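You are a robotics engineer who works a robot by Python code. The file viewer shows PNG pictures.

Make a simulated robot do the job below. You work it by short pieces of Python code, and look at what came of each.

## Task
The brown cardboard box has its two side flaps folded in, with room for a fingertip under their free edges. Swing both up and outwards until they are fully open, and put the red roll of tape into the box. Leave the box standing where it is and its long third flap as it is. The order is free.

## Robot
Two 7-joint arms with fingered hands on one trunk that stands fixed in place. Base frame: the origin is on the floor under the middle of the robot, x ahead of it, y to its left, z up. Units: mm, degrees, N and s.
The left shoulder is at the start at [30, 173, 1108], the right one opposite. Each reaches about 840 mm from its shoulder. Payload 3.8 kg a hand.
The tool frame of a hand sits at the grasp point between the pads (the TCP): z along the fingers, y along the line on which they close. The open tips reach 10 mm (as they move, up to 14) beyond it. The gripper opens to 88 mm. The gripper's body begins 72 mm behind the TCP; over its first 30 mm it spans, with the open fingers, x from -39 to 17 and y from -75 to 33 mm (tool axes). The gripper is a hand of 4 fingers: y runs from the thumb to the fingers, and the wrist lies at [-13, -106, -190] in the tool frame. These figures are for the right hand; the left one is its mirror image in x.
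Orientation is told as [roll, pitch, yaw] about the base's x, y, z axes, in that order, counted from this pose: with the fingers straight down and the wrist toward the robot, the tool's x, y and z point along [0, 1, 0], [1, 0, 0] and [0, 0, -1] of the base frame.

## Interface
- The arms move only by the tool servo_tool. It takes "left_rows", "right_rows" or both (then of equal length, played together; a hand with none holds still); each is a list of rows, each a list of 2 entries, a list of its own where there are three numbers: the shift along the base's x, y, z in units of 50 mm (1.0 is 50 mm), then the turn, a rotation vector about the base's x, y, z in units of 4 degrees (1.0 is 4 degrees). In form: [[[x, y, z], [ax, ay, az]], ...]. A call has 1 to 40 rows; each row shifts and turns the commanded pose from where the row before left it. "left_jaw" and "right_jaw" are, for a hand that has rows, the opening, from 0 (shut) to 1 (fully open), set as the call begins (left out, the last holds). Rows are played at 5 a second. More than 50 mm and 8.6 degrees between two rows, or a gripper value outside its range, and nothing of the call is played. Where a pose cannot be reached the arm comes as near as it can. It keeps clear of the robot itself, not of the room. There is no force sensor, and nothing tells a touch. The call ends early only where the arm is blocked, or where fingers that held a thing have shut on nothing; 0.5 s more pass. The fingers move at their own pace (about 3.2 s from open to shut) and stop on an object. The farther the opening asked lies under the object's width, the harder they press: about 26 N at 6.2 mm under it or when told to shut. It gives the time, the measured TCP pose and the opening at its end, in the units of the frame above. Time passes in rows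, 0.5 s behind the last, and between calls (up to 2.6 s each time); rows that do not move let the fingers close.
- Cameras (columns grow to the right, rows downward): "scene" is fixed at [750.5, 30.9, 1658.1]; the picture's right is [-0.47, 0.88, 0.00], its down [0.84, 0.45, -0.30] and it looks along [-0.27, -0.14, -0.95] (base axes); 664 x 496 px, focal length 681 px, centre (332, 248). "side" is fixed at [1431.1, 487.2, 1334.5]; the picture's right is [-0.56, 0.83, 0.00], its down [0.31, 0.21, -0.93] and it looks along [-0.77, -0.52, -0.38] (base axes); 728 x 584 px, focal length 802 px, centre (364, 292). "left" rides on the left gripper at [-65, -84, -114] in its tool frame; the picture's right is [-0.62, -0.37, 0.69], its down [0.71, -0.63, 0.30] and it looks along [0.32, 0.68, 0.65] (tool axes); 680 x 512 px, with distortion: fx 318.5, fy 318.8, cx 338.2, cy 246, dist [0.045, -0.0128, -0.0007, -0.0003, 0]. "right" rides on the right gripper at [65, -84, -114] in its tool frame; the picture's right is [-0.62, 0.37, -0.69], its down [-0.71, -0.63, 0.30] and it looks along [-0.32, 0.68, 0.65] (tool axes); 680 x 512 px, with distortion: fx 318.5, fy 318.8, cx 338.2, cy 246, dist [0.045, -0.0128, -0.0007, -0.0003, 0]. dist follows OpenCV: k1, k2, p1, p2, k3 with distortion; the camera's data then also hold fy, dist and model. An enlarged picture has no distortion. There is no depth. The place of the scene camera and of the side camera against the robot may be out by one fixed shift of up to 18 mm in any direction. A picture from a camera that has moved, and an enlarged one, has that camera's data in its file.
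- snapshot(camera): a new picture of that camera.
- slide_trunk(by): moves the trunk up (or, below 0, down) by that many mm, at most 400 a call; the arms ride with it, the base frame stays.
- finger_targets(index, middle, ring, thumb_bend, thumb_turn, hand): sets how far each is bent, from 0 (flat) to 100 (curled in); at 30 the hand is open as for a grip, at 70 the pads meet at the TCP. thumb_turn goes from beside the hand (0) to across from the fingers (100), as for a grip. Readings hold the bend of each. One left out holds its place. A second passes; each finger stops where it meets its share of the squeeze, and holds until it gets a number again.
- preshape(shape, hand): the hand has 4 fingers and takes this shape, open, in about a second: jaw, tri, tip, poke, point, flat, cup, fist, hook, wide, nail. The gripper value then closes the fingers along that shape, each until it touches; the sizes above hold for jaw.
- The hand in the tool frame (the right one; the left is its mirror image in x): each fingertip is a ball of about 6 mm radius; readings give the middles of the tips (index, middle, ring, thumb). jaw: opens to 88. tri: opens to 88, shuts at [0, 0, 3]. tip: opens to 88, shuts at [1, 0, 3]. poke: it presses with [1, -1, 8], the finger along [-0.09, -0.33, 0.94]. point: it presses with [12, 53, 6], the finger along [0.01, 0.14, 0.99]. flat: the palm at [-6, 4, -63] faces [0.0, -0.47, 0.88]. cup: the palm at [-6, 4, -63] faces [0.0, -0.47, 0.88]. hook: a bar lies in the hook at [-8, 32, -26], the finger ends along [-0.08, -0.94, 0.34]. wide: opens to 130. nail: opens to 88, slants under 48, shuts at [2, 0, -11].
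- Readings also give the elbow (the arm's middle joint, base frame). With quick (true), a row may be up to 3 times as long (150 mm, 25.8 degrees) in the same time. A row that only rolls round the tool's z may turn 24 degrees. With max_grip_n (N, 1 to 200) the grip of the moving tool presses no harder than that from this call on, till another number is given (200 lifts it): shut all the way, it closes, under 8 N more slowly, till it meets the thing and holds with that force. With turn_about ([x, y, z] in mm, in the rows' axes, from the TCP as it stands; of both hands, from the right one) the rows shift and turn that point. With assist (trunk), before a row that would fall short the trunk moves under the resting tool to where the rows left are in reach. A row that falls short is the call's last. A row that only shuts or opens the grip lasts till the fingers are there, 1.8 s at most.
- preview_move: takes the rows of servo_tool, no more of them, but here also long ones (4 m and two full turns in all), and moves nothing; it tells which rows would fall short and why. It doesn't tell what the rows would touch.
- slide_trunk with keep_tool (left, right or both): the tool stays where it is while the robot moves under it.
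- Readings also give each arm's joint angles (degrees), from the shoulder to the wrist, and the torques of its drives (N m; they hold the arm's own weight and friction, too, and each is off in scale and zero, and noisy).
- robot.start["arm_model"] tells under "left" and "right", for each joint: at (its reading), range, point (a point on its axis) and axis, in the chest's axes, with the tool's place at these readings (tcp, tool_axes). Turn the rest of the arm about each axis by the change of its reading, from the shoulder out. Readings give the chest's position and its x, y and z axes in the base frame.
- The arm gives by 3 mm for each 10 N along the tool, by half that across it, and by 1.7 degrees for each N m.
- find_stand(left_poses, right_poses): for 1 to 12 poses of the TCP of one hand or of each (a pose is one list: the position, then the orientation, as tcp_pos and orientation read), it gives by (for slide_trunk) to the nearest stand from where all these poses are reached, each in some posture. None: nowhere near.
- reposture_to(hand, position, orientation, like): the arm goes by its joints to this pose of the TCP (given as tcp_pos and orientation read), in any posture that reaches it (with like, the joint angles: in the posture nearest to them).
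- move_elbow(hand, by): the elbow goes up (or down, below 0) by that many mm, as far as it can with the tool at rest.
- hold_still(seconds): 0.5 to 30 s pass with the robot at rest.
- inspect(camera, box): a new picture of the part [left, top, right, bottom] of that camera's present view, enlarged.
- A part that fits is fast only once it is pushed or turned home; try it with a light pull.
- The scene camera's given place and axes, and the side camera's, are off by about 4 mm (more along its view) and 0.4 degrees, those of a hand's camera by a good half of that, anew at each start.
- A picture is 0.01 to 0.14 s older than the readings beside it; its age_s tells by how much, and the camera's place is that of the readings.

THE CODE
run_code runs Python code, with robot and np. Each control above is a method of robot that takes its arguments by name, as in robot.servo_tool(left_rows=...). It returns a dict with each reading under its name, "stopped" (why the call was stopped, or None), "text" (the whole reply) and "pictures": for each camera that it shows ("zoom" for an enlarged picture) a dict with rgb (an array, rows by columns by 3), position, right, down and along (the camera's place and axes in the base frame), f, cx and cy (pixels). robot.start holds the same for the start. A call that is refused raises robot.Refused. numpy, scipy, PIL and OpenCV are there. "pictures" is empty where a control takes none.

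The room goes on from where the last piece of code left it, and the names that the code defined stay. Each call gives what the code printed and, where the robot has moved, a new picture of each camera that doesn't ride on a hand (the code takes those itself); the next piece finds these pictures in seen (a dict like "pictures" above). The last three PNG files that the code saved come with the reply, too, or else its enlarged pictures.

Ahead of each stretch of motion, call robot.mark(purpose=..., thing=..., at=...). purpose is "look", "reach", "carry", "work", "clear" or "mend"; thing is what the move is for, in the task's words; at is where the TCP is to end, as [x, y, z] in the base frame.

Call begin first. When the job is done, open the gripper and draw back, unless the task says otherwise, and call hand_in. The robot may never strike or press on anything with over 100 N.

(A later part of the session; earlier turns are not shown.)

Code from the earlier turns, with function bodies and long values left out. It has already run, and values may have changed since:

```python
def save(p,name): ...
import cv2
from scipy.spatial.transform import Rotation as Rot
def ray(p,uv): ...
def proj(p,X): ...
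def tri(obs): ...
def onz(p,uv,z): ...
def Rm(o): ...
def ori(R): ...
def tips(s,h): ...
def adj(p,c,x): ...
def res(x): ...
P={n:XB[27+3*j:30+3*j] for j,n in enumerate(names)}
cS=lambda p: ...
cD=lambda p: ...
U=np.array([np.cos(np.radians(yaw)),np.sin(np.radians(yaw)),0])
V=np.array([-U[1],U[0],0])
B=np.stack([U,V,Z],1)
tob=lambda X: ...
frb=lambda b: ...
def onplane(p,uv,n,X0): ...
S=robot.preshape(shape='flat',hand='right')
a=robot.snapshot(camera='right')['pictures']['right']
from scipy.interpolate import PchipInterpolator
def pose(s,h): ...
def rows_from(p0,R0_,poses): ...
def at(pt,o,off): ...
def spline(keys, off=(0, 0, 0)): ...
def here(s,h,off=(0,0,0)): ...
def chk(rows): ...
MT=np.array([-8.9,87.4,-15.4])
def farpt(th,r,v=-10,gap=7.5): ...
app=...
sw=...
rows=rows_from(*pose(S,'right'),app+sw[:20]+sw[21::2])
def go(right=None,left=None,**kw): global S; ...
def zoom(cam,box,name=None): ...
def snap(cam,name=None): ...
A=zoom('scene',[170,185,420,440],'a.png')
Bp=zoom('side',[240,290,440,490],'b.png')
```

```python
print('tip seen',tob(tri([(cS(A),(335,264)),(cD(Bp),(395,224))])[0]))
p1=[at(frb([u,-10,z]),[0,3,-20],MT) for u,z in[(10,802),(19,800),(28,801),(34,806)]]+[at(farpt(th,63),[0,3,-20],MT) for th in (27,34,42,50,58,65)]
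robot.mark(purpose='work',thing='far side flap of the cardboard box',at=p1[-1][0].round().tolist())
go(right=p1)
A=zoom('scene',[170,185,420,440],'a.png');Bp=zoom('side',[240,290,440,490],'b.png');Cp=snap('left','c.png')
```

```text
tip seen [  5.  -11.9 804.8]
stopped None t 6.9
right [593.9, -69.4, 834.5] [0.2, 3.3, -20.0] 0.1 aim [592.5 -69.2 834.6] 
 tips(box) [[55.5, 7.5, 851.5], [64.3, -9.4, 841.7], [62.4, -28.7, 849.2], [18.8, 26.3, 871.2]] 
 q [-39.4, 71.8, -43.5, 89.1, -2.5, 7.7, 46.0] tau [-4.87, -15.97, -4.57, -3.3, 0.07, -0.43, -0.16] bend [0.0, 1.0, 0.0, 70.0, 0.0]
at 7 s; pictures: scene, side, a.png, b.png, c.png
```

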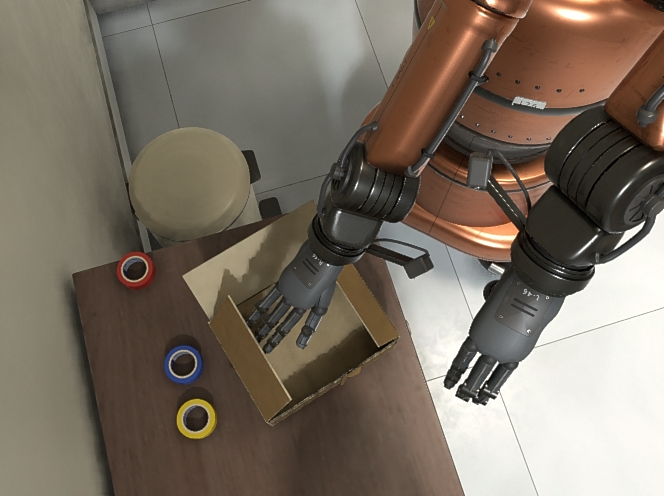

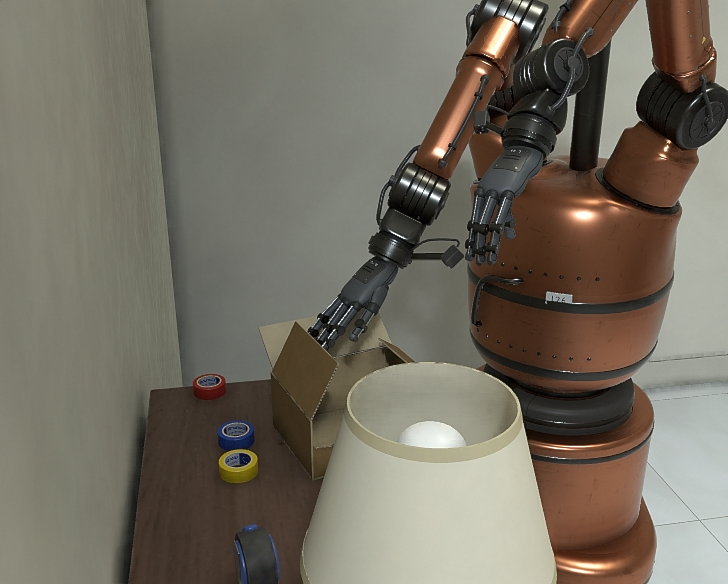

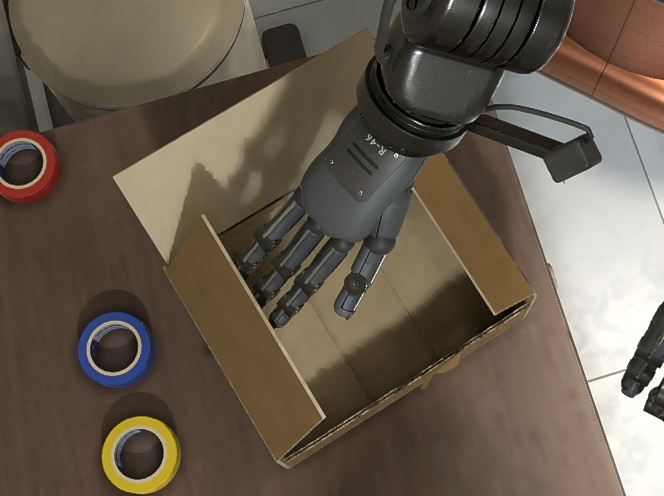

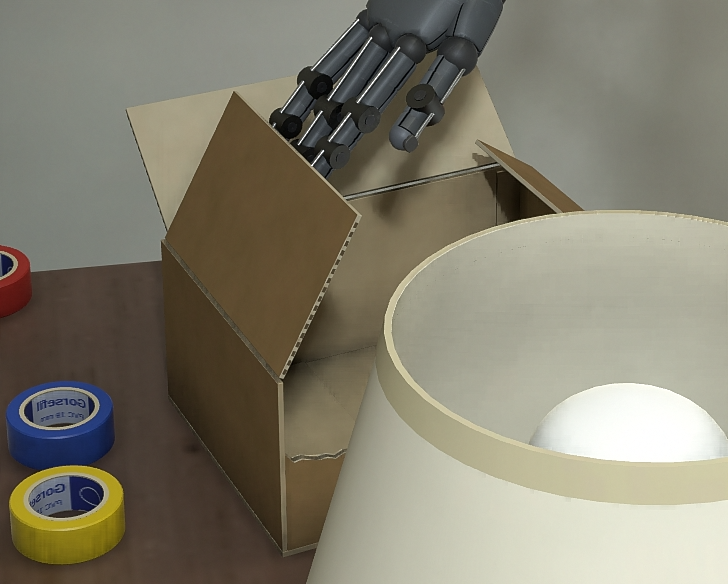

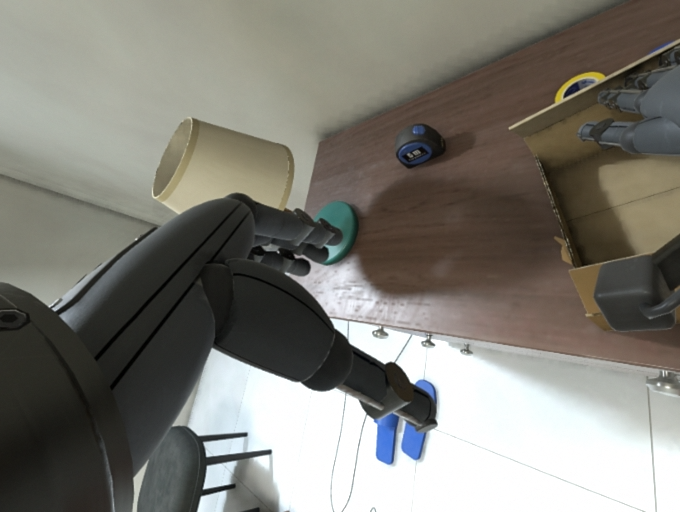

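```python
for n,a,b in[('ffree-',(202,215),(233,91)),('ffree+',(322,421),(357,215)),('fh+',(279,460),(283,377)),('longfar',(113.5,177),(126,109))]:
    X,e=tri([(cS(A),a),(cD(Bp),b)]);print(n,tob(X),e)
```

```text
ffree- [ 62.3 -69.5 861.8] [0.5, 0.5]
ffree+ [ 62.8  74.4 862.9] [0.1, 0.1]
fh+ [ 98.2  73.6 792.1] [0.1, 0.1]
longfar [  97.4 -128.   835.1] [0.1, 0.1]
at 7 s; pictures: none, as the robot has not moved
```

```python
HU=98.5
def farpt(th,r,v=-10,gap=7.5):
    t=np.radians(th);return frb([HU-r*np.cos(t)-gap*np.sin(t),v,791.5+r*np.sin(t)-gap*np.cos(t)])
def faro(th): 
    k=max(0,(th-65)/115);return [0,3.3+11*k,-20+10*k]
p2=[at(farpt(th,r),faro(th),MT) for th,r in ((70,62),(77,60.7),(85,59.3),(93,58),(100,57),(104,56.3))]
robot.mark(purpose='work',thing='far side flap of the cardboard box',at=p2[-1][0].round().tolist())
go(right=p2)
A=zoom('scene',[170,185,420,440],'a.png');Bp=zoom('side',[240,290,440,490],'b.png')
```

```text
stopped None t 8.4
right [626.2, -94.9, 841.5] [0.1, 6.7, -16.6] 0.1 aim [626.1 -94.6 843.4] 
 tips(box) [[95.5, 6.3, 853.6], [104.7, -10.2, 843.5], [104.4, -29.5, 851.3], [59.0, 23.2, 875.2]] 
 q [-28.3, 68.6, -35.9, 78.9, -6.4, 15.3, 37.1] tau [-5.81, -16.74, -3.55, -3.79, 0.04, -0.59, -0.14] bend [0.0, 1.0, 0.0, 70.0, 0.0]
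at 8 s; pictures: scene, side, a.png, b.png
```

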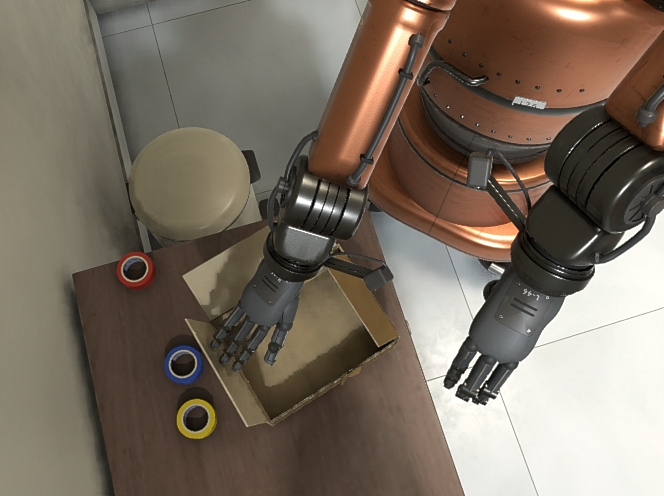

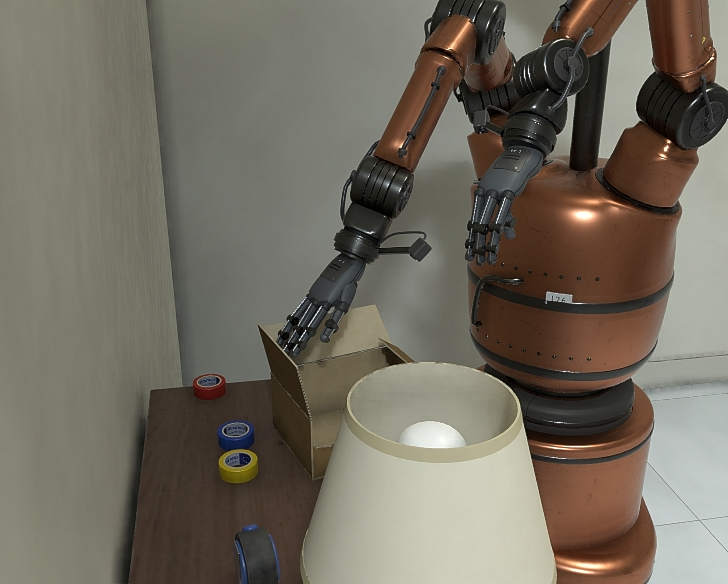

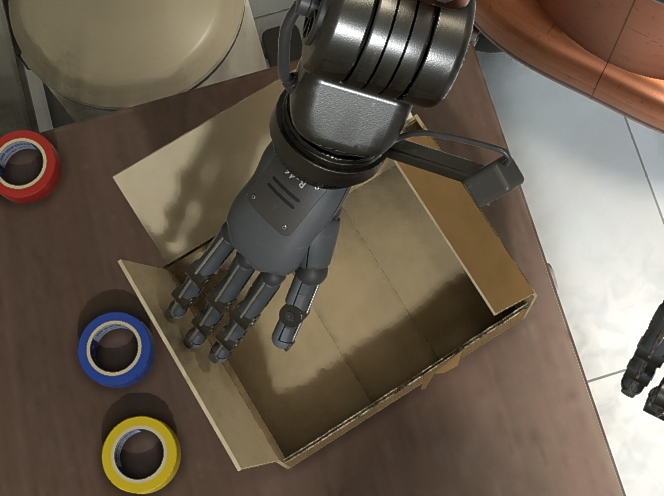

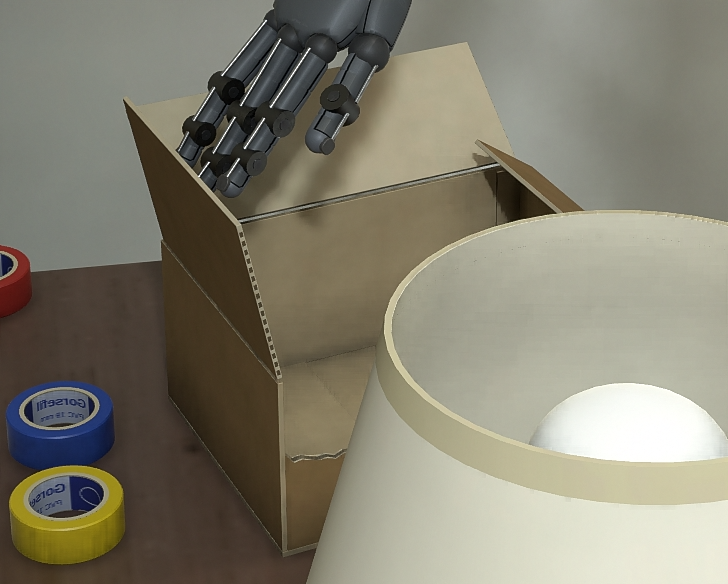

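```python
def gray(p): return cv2.cvtColor(np.asarray(p['rgb']).astype(np.uint8),cv2.COLOR_RGB2GRAY).astype(np.float32)
def track(p,q,uv,w=14,s=45):
    a,b=gray(p),gray(q);u,v=map(int,uv)
    T=a[v-w:v+w+1,u-w:u+w+1];u0,v0=max(0,u-w-s),max(0,v-w-s);I=b[v0:v+w+s+1,u0:u+w+s+1]
    r=cv2.matchTemplate(I,T,cv2.TM_CCOEFF_NORMED);_,m,_,l=cv2.minMaxLoc(r)
    return (l[0]+u0+w-u,l[1]+v0+w-v,round(m,2))
Aref,Bref=A,Bp
def boxmove():
    global A,Bp
    A=zoom('scene',[170,185,420,440],'a.png');Bp=zoom('side',[240,290,440,490],'b.png')
    r=[track(Aref,A,(533,297)),track(Aref,A,(430,378)),track(Bref,Bp,(290,458)),track(Bref,Bp,(285,550))]
    print('box shift px',r);return max(max(abs(x[0]),abs(x[1])) for x in r if x[2]>.7)
rf=lambda th:55-(th-104)*.07
p3=[at(farpt(th,rf(th)),faro(th),MT) for th in (110,118,125)]
robot.mark(purpose='work',thing='far side flap of the cardboard box',at=p3[-1][0].round().tolist())
go(right=p3);boxmove()
```

```text
stopped None t 9.5
right [639.2, -106.4, 841.1] [-0.3, 9.1, -14.7] 0.1 aim [ 640.8 -106.3  838.2] 
 tips(box) [[111.9, 5.7, 849.7], [121.0, -11.2, 840.8], [121.9, -29.9, 847.5], [75.7, 21.7, 872.4]] 
 q [-22.8, 69.0, -31.5, 72.3, -7.4, 20.5, 32.2] tau [-5.24, -17.47, -2.98, -3.68, 0.11, -0.58, -0.17] bend [0.0, 0.0, 0.0, 70.0, 0.0]
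box shift px [(0, 0, 1.0), (0, 0, 1.0), (0, 0, 1.0), (0, 0, 0.97)]
at 9 s; pictures: scene, side, a.png, b.png
```

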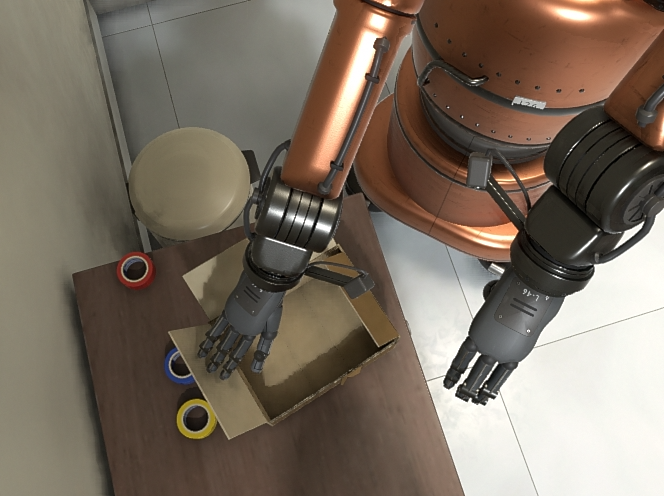

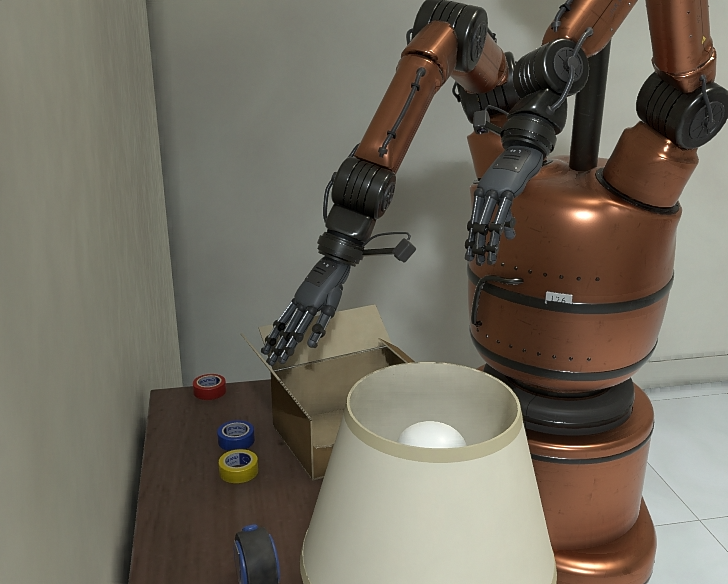

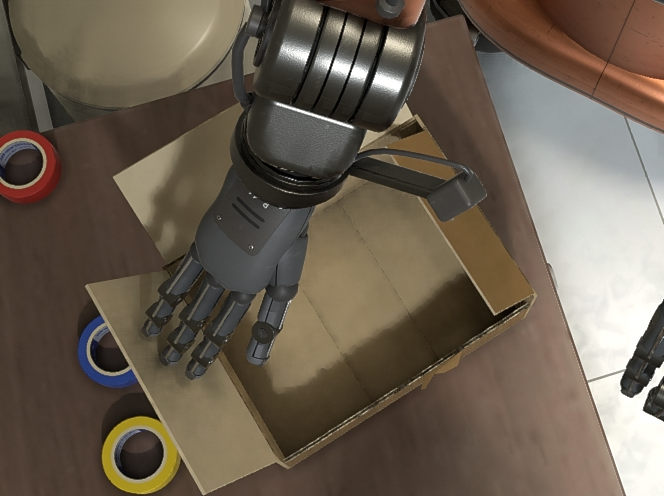

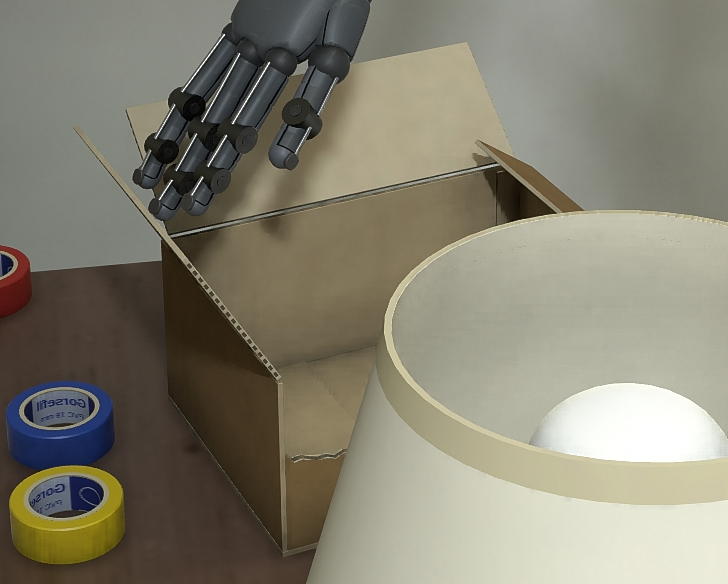

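```python
X,e=tri([(cS(A),(86,286)),(cD(Bp),(76,129))]);b=tob(X);print(b,e,np.degrees(np.arctan2(b[2]-791.5,HU-b[0])))
robot.mark(purpose='work',thing='far side flap of the cardboard box',at=at(farpt(180,rf(180)),faro(180),MT)[0].round().tolist())
for seg in((130,138,145),(151,158,163),(169,176,181)):
    go(right=[at(farpt(th,rf(th)),faro(th),MT) for th in seg])
    if boxmove()>=2:break
print('reached',seg[-1])
```

```text
[141.7 -68.6 858.6] [0.5, 0.5] 122.77417623784747
stopped None t 10.5
right [651.2, -115.4, 828.1] [0.4, 11.0, -13.2] 0.1 aim [ 651.9 -115.7  829. ] 
 tips(box) [[126.2, 5.7, 834.0], [136.4, -11.1, 825.6], [137.1, -29.6, 831.4], [90.5, 20.8, 858.0]] 
 q [-17.3, 71.1, -27.4, 65.3, -7.5, 24.4, 27.8] tau [-5.31, -16.79, -2.92, -4.4, 0.12, -0.43, -0.12] bend [0.0, 0.0, 0.0, 70.0, 0.0]
box shift px [(0, 0, 1.0), (0, 0, 1.0), (0, 0, 1.0), (0, 0, 0.99)]
stopped None t 11.7
right [659.5, -121.3, 818.4] [-0.1, 12.5, -11.6] 0.1 aim [ 658.2 -122.1  817.7] 
 tips(box) [[135.5, 7.0, 822.0], [145.9, -9.5, 813.3], [147.3, -27.9, 819.8], [99.8, 21.5, 846.6]] 
 q [-14.0, 73.5, -25.0, 59.4, -7.7, 27.8, 24.4] tau [-6.61, -17.99, -2.39, -3.83, 0.1, -0.56, -0.11] bend [0.0, 0.0, 0.0, 70.0, 0.0]
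box shift px [(0, 0, 1.0), (0, 0, 1.0), (0, 0, 1.0), (0, 0, 0.97)]
stopped None t 13.1
right [660.8, -126.8, 804.0] [0.0, 14.6, -9.6] 0.1 aim [ 660.5 -126.   804.9] 
 tips(box) [[138.1, 5.6, 804.6], [148.8, -10.7, 795.7], [151.1, -29.0, 802.2], [102.9, 19.0, 830.3]] 
 q [-10.7, 75.6, -22.2, 54.9, -7.7, 30.8, 20.4] tau [-6.15, -18.39, -2.37, -4.57, 0.06, -0.34, -0.15] bend [0.0, 0.0, 0.0, 70.0, 0.0]
box shift px [(0, 0, 1.0), (0, 0, 1.0), (0, 0, 0.99), (0, 0, 0.97)]
reached 181
at 13 s; pictures: scene, side, a.png, b.png
```

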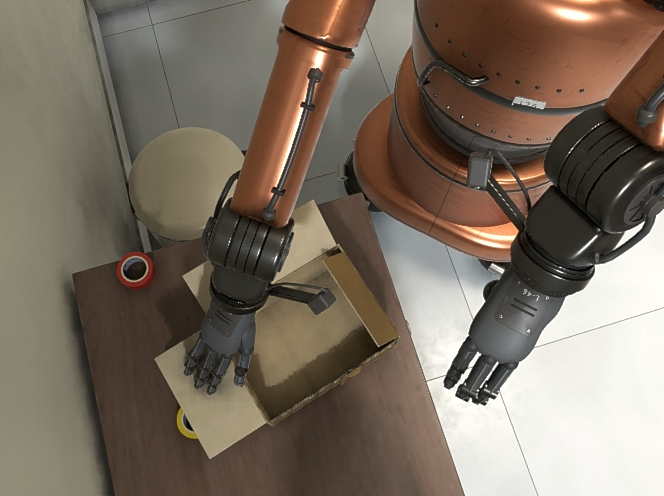

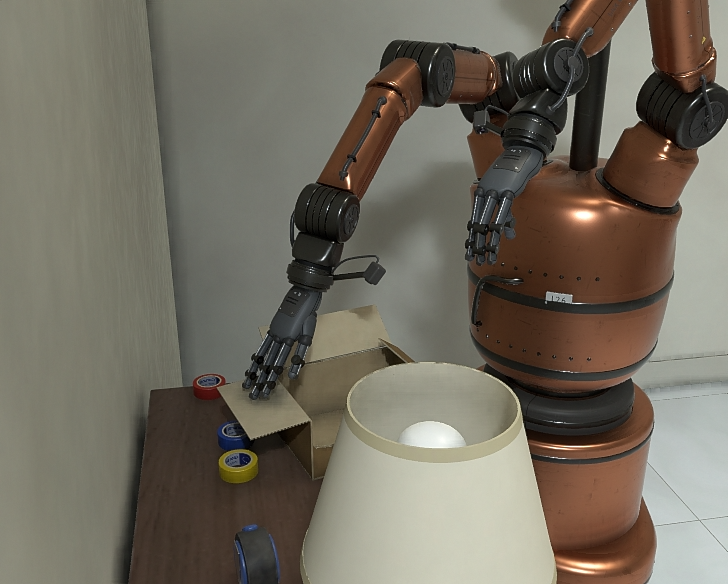

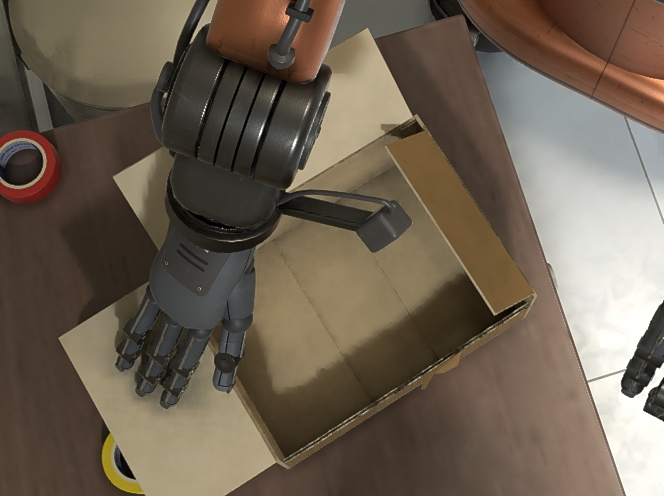

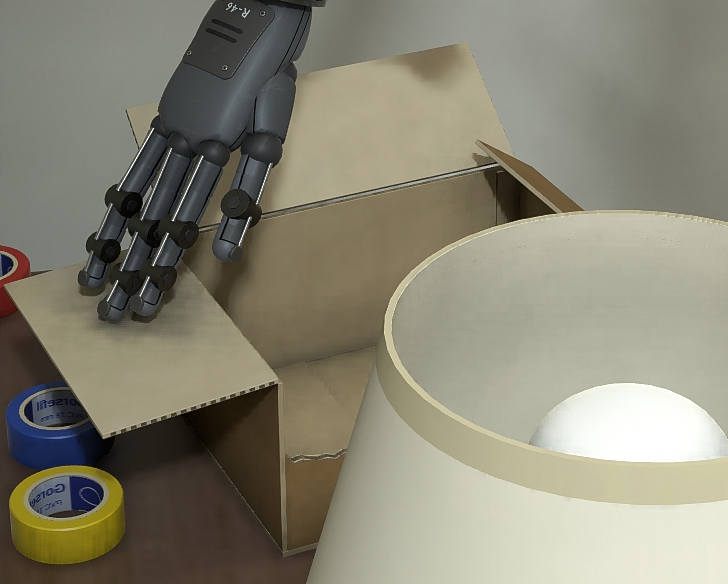

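```python
X,e=tri([(cS(A),(59,338)),(cD(Bp),(4,285))]);b=tob(X);print(b,e,np.degrees(np.arctan2(b[2]-791.5,HU-b[0]))%360)
Rnow=Rm(faro(181))
def faro2(th):
    k=th-183
    return ori(Rot.from_rotvec(np.radians(.45*k)*V).as_matrix()@Rot.from_rotvec(np.radians(min(.45*k,18))*U).as_matrix()@Rnow)
ft=np.array(S['right_fingertips'])
pp=[]
for th in range(188,254,8):
    p,R=at(farpt(th,53,v=-11),faro2(th),MT);pp.append((p,R))
    T=tob(p+np.vstack([ft,[[9.7,25,-67],[-25,23,-68],[35,0,-70]]])@R.T);t=np.radians(th)
    print(th,faro2(th),'gap',-((T[:,0]-HU)*np.sin(t)+(T[:,2]-791.5)*np.cos(t)),'wrist',np.linalg.norm(p+R@np.array([-13,-106,-190])-[30,-173,1108]).round())
print(robot.preview_move(right_rows=rows_from(*pose(S,'right'),pp))['text'])
```

```text
[180.6 -68.4 785.8] [0.0, 0.0] 183.94549014539393
188 [ 3.  15.7 -9.2] gap [14.7  6.3 12.3 37.1 67.5 68.7 74.2] wrist 588.0
196 [ 7.8 17.8 -8. ] gap [14.7  6.3 11.2 34.9 62.8 62.7 67.9] wrist 593.0
204 [12.8 19.8 -6.9] gap [14.7  6.3 10.2 32.4 57.4 56.1 60.9] wrist 598.0
212 [17.8 21.7 -5.9] gap [14.5  6.3  9.1 29.5 51.5 49.1 53.3] wrist 602.0
220 [22.8 23.5 -4.8] gap [14.2  6.3  8.1 26.3 45.2 41.8 45.2] wrist 606.0
228 [25.8 26.2 -4. ] gap [13.4  6.4  7.9 22.2 39.2 36.1 36.9] wrist 613.0
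236 [27.6 29.4 -3.2] gap [12.2  6.4  8.1 17.6 33.4 31.3 28.5] wrist 621.0
244 [29.5 32.6 -2.2] gap [11.   6.5  8.2 12.9 27.4 26.4 20.1] wrist 629.0
252 [31.6 35.8 -1. ] gap [ 9.8  6.6  8.4  8.2 21.4 21.4 11.5] wrist 637.0
right hand would fall short: row 9 (row 9: the arm is stretched; short by 2.0 mm and 3.0 degrees; the last pose is in reach with the trunk moved by -100.0 mm; with assist the robot looks for a place from which the rows are in reach)
right fingertips at the last pose, as now bent (base frame): [[726.0, -124.0, 760.0], [721.0, -137.0, 744.0], [714.0, -156.0, 743.0], [715.0, -113.0, 803.0]]
at 13 s; pictures: scene, side
```

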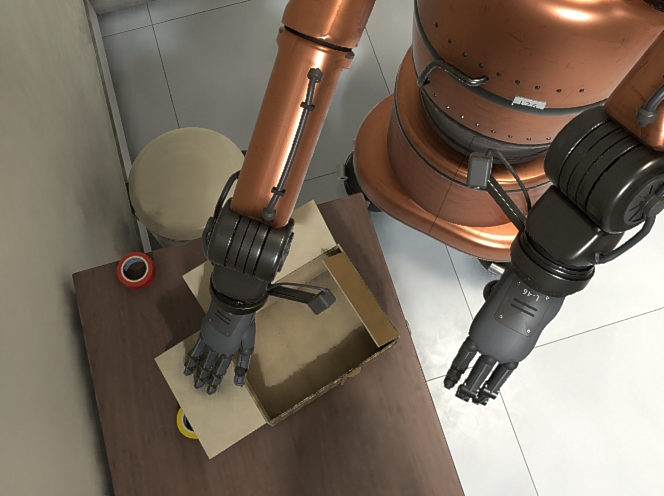

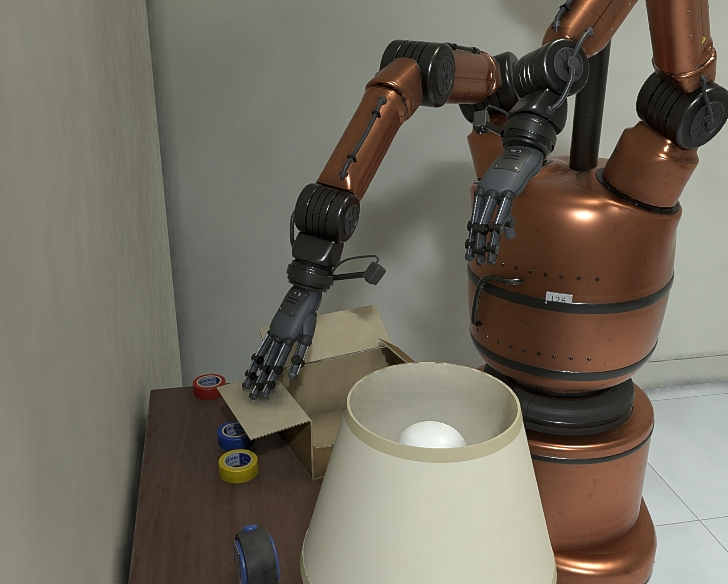

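```python
robot.mark(purpose='work',thing='far side flap of the cardboard box',at=at(farpt(202,52,v=-11),faro2(202),MT)[0].round().tolist())
for seg in((188,192),(198,203)):
    go(right=[at(farpt(th,52,v=-11),faro2(th),MT) for th in seg])
    if boxmove()>=2:break
print('reached',seg[-1])
```

```text
stopped None t 14.0
right [662.3, -128.1, 800.5] [5.5, 17.0, -8.4] 0.1 aim [ 662.7 -128.9  799.4] 
 tips(box) [[140.2, 4.8, 798.3], [150.0, -10.0, 787.9], [152.7, -29.5, 792.6], [107.0, 16.5, 827.4]] 
 q [-5.6, 76.0, -16.4, 51.1, -5.4, 33.5, 15.7] tau [-6.25, -18.65, -1.88, -4.25, 0.22, -0.49, -0.15] bend [0.0, 0.0, 0.0, 70.0, 0.0]
box shift px [(0, 0, 1.0), (0, 0, 1.0), (0, 0, 0.99), (0, 0, 0.97)]
stopped None t 14.9
right [662.7, -128.3, 794.9] [12.1, 19.2, -7.6] 0.1 aim [ 661.9 -128.9  794.9] 
 tips(box) [[141.2, 3.5, 790.1], [151.4, -10.1, 777.1], [152.4, -30.4, 780.5], [110.6, 13.2, 822.6]] 
 q [-0.5, 76.8, -10.6, 47.9, -2.4, 35.8, 11.5] tau [-6.14, -16.96, -0.57, -3.96, 0.32, -0.12, -0.21] bend [0.0, 0.0, 0.0, 70.0, 0.0]
box shift px [(0, 0, 0.97), (0, 0, 0.98), (0, 0, 0.98), (0, 0, 0.99)]
reached 203
at 15 s; pictures: scene, side, a.png, b.png
```

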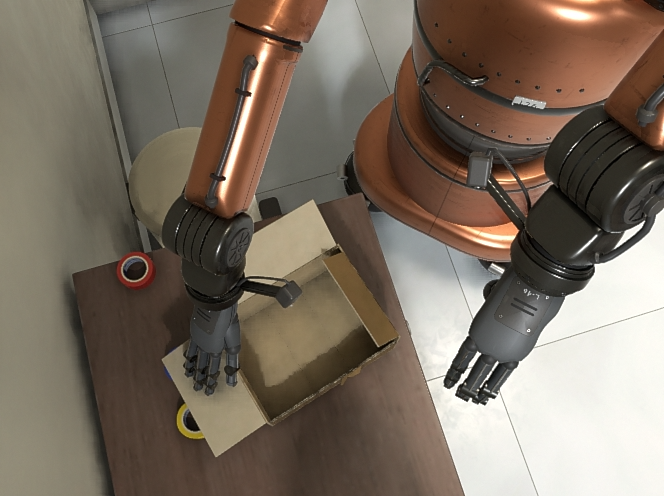

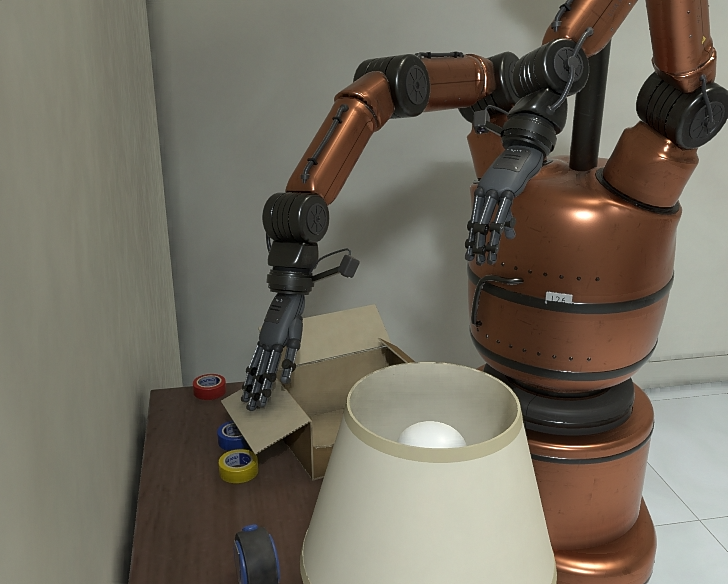

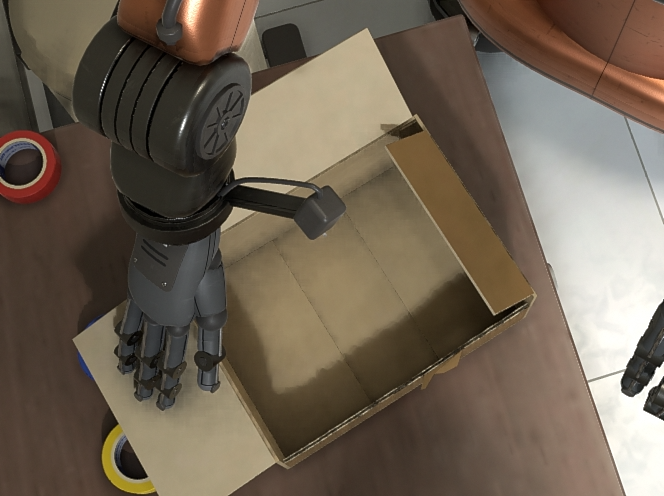

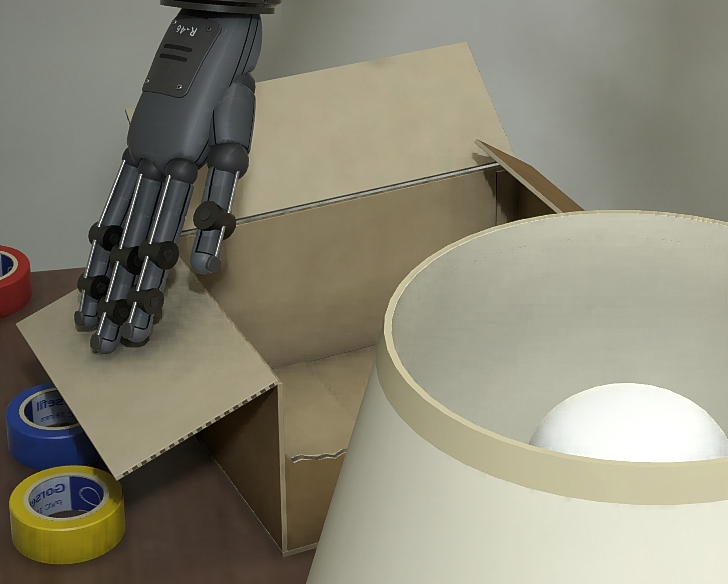

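```python
X,e=tri([(cS(A),(72,339)),(cD(Bp),(16,324))]);b=tob(X);print(b,e,np.degrees(np.arctan2(b[2]-791.5,HU-b[0]))%360)
def sub(p,q,uvs):
    a,b=gray(p).astype(np.uint8),gray(q).astype(np.uint8)
    x=np.array(uvs,np.float32)[:,None];y,st,_=cv2.calcOpticalFlowPyrLK(a,b,x,None,winSize=(25,25),maxLevel=2)
    return (y-x)[:,0].astype(float).round(2).tolist()
print(sub(Aref,A,[(533,297),(430,378),(496,313)]),sub(Bref,Bp,[(290,458),(285,550),(467,44),(478,141)]))
```

```text
[176.4 -68.8 763.7] [0.3, 0.3] 199.63066911958006
[[-0.22, 0.11], [-0.12, 0.04], [-0.44, 0.11]] [[-0.09, 0.11], [-0.02, -0.01], [-95.9, 17.78], [-0.16, -0.25]]
at 15 s; pictures: none, as the robot has not moved
```

```python
print('tip',tob(tri([(cS(A),(143,392)),(cD(Bp),(104,340))])[0]))
A200,B200=A,Bp
p,R=pose(S,'right')
q=p+B@np.array([-2,0,-5.])
robot.mark(purpose='work',thing='far side flap of the cardboard box',at=q.round().tolist())
go(right=[(q,R)]);boxmove()
print(sub(A200,A,[(533,297),(430,378),(496,313),(72,339)]),sub(B200,Bp,[(290,458),(285,550),(467,44),(478,141),(16,324),(120,476),(104,340)]))
```

```text
tip [151.5 -10.6 779.5]
stopped None t 15.5
right [662.4, -130.5, 792.5] [12.2, 18.8, -7.7] 0.1 aim [ 661.  -127.3  789.9] 
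 tips(box) [[142.2, 1.3, 788.3], [155.0, -12.3, 777.0], [153.3, -32.6, 778.6], [111.4, 10.9, 820.6]] 
 q [-0.4, 76.9, -10.6, 48.5, -2.4, 34.7, 11.5] tau [-6.5, -15.54, -1.02, -2.29, 0.3, 0.29, -0.13] bend [0.0, 0.0, 0.0, 70.0, 0.0]
box shift px [(-2, 0, 0.85), (-3, 1, 0.9), (-4, 1, 0.88), (0, 0, 0.9)]
[[-2.73, 0.45], [-2.45, 0.86], [-5.27, 2.16], [-2.19, 2.71]] [[-4.02, 0.61], [-0.14, 0.07], [-9.3, -11.2], [-8.2, -9.99], [-4.77, 6.65], [-5.05, 7.39], [-3.16, 4.44]]
at 15 s; pictures: scene, side, a.png, b.png
```

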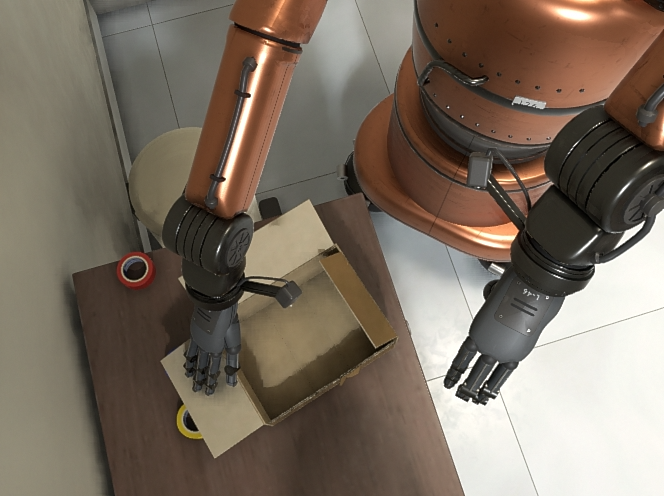

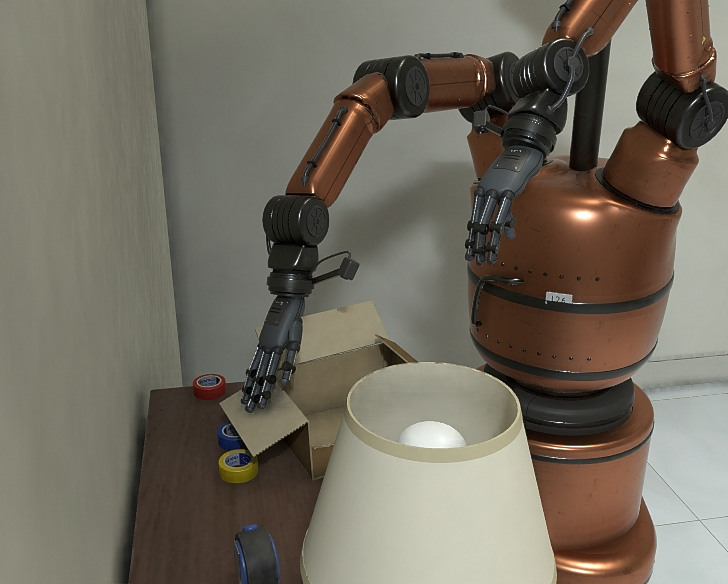

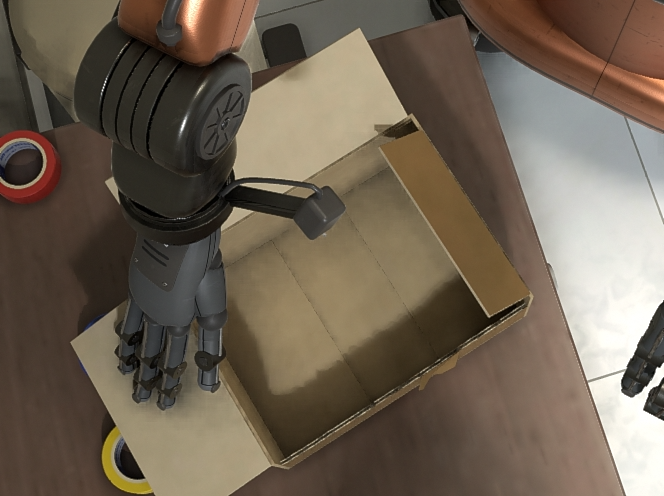

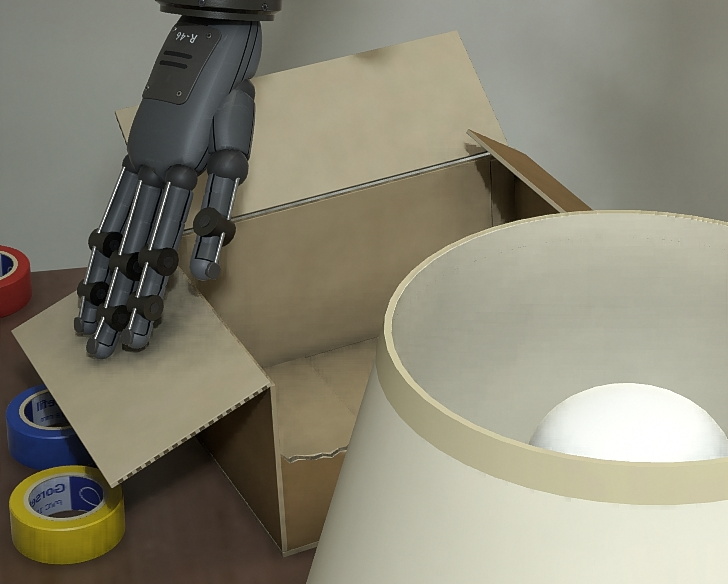

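```python
k0=here(S,'right',MT)
lift=spline([k0,(2,k0[1]+B@np.array([-3,0,7.]),k0[2]),(6,k0[1]+B@np.array([5,-15,65.]),[8,14,-5])],MT)
robot.mark(purpose='clear',thing='far side flap of the cardboard box',at=lift[-1][0].round().tolist())
go(right=lift);boxmove()
print(sub(A200,A,[(533,297),(430,378),(496,313),(72,339)]),sub(B200,Bp,[(290,458),(285,550),(467,44),(478,141),(16,324),(120,476)]))
```

```text
stopped None t 17.3
right [654.5, -148.5, 848.3] [7.9, 14.8, -4.7] 0.1 aim [ 657.  -150.9  849.4] 
 tips(box) [[141.5, -12.8, 849.6], [152.7, -26.4, 837.9], [155.9, -46.0, 842.4], [107.2, -4.4, 878.5]] 
 q [-3.4, 65.7, -12.6, 61.7, -5.5, 29.9, 8.8] tau [-5.97, -17.39, -1.13, -4.72, 0.2, -0.41, -0.14] bend [0.0, 0.0, 0.0, 70.0, 0.0]
box shift px [(2, -1, 0.88), (2, -1, 0.94), (4, -1, 0.9), (4, 0, 0.88)]
[[2.11, -1.43], [1.95, -0.92], [2.39, -1.47], [7.92, 9.89]] [[3.85, -0.63], [3.66, -0.45], [2.24, 0.06], [2.79, 0.18], [3.24, -0.49], [4.22, -0.67]]
at 17 s; pictures: scene, side, a.png, b.png
```

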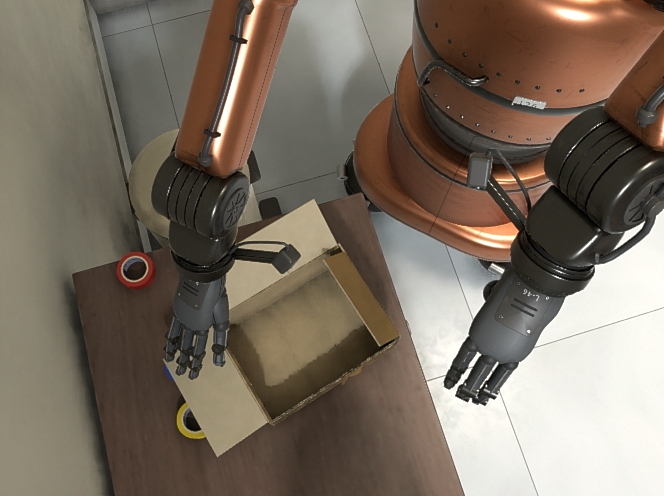

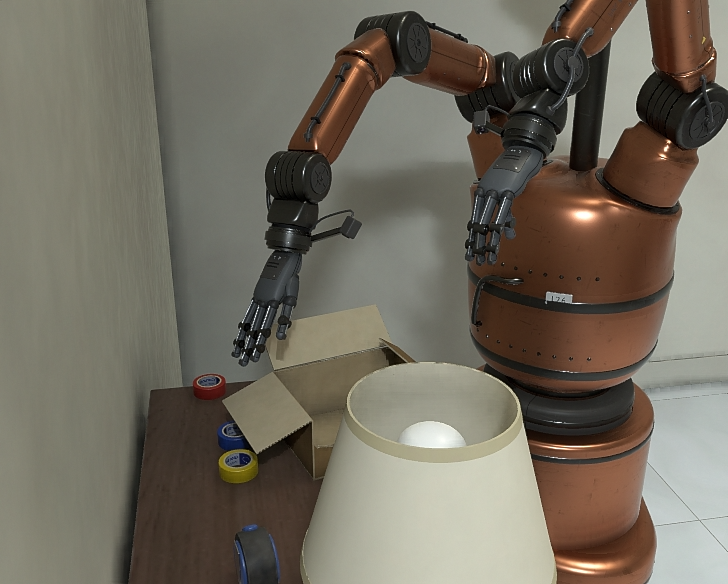

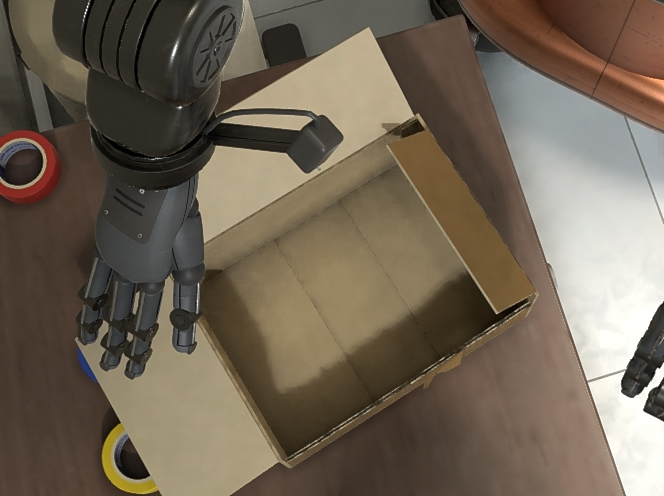

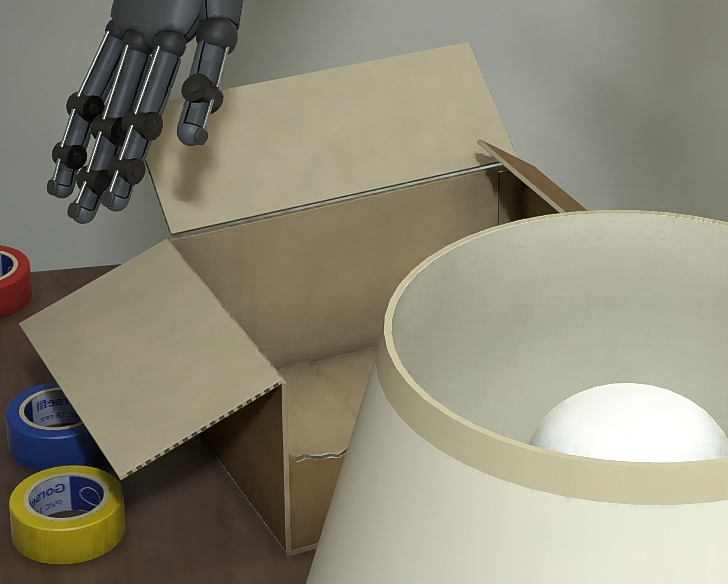

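```python
TT=np.array([-1.1,-50.3,1.0])
RED=P['red'].copy()
oR=[0,0,10]
rp=spline([here(S,'right'),(6,[651,-275,855],[2,4,6]),(11,[RED[0],RED[1],810],oR),(16,[RED[0],RED[1],765],oR)])
kL=here(S,'left',TT);oL=[0,8,-30]
lp=spline([kL,(7,frb([-58,40,920]),[0,5,-20]),(12,frb([-46,8,840]),oL),(16,frb([-49,6,805]),oL)],TT)
rr=rows_from(*pose(S,'right'),rp);lr=rows_from(*pose(S,'left'),lp);chk(rr);chk(lr)
keyR=np.array([[65,-84,-120],[-13,-106,-190],[0,0,-80],[40,42,-37],[0,87,-15]]);keyL=np.array([[-65,-84,-120],[13,-106,-190],[0,0,-80],[0,50,0],[0,-50,0]])
print([round(np.linalg.norm((p+keyR@R.T)[:,None]-(q+keyL@Q.T)[None],axis=2).min()) for (p,R),(q,Q) in zip(rp,lp)])
print(robot.preview_move(right_rows=rr,left_rows=lr)['text'])
```

```text
16 rows; steps [ 7.4 19.1 26.1 28.5 26.2 19.3 15.2 16.9 17.  14.9 11.  10.4 11.9 11.2  8.3  3.2] max deg 3.832483730912767
16 rows; steps [ 7.3 19.2 27.2 31.3 31.7 28.5 22.3 20.  21.4 20.7 18.1 13.7 11.8 11.4  8.6  3.4] max deg 3.9469857937583637
[206, 210, 207, 202, 199, 194, 194, 199, 204, 205, 200, 197, 197, 197, 197, 197]
every row is in reach
left fingertips at the last pose, as now bent (base frame): [[666.0, -91.0, 791.0], [673.0, -79.0, 790.0], [681.0, -68.0, 792.0], [583.0, -38.0, 805.0]]
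right fingertips at the last pose, as now bent (base frame): [[729.0, -306.0, 785.0], [740.0, -324.0, 778.0], [737.0, -343.0, 784.0], [692.0, -288.0, 802.0]]
at 17 s; pictures: scene, side
```

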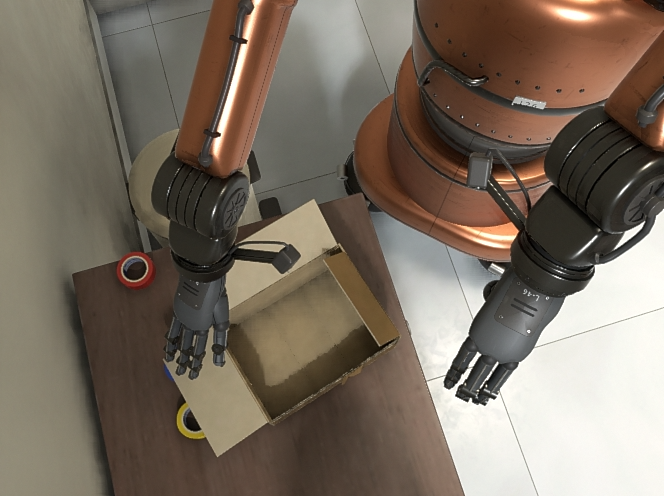

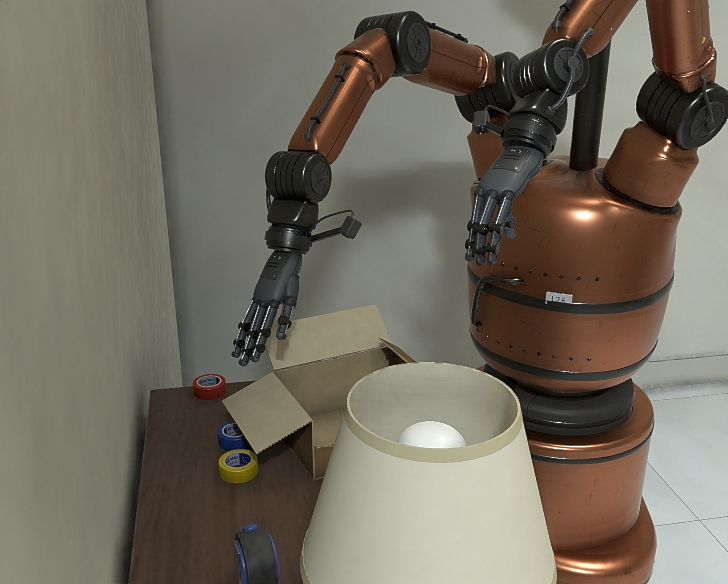

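```python
Aref,Bref=A,Bp
robot.mark(purpose='reach',thing='near side flap of the cardboard box (left hand) and red roll of tape (right hand)',at=lp[-1][0].round().tolist())
go(right=rp,left=lp)
A=zoom('scene',[170,185,420,440],'a.png');Bp=zoom('side',[240,290,440,490],'b.png');Cp=snap('left','c.png')
for n,X in(('nfree-',P['nfree-']),('nfree+',P['nfree+']),('nhinge+',P['nhinge+']),('thumb',tips(S,'left')[3])):print(n,proj(Cp,X))
```

```text
stopped None t 21.0
right [652.1, -331.3, 763.4] [-0.1, -0.3, 9.7] 0.1 aim [ 651.1 -329.9  765. ] 
 tips(box) [[213.2, -155.2, 785.5], [229.3, -165.7, 778.2], [237.3, -183.2, 783.4], [171.1, -157.8, 803.0]] 
 q [29.5, 70.1, 11.8, 59.9, -14.8, 12.6, -32.4] tau [-5.97, -17.68, 0.85, -3.47, 0.26, -0.42, -0.13] bend [0.0, 0.0, 0.0, 70.0, 0.0]
left [626.6, -61.5, 799.5] [0.0, 7.9, -30.0] 87.7 aim [626.8 -62.2 799. ] 
 tips(box) [[48.2, 2.4, 790.8], [49.8, 16.5, 789.7], [49.8, 30.3, 792.3], [-49.5, 6.5, 805.4]] 
 q [-12.9, 78.3, 3.0, 58.9, -33.9, 22.6, 7.7] tau [-6.59, -16.65, 1.31, -3.85, 0.1, -0.51, 0.08] bend [30.0, 30.0, 30.0, 30.0, 97.0]
nfree- [[608.2 335.7]]
nfree+ [[301.2 551.3]]
nhinge+ [[378.5 625.6]]
thumb [[406.8 408.7]]
at 21 s; pictures: scene, side, a.png, b.png, c.png
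```

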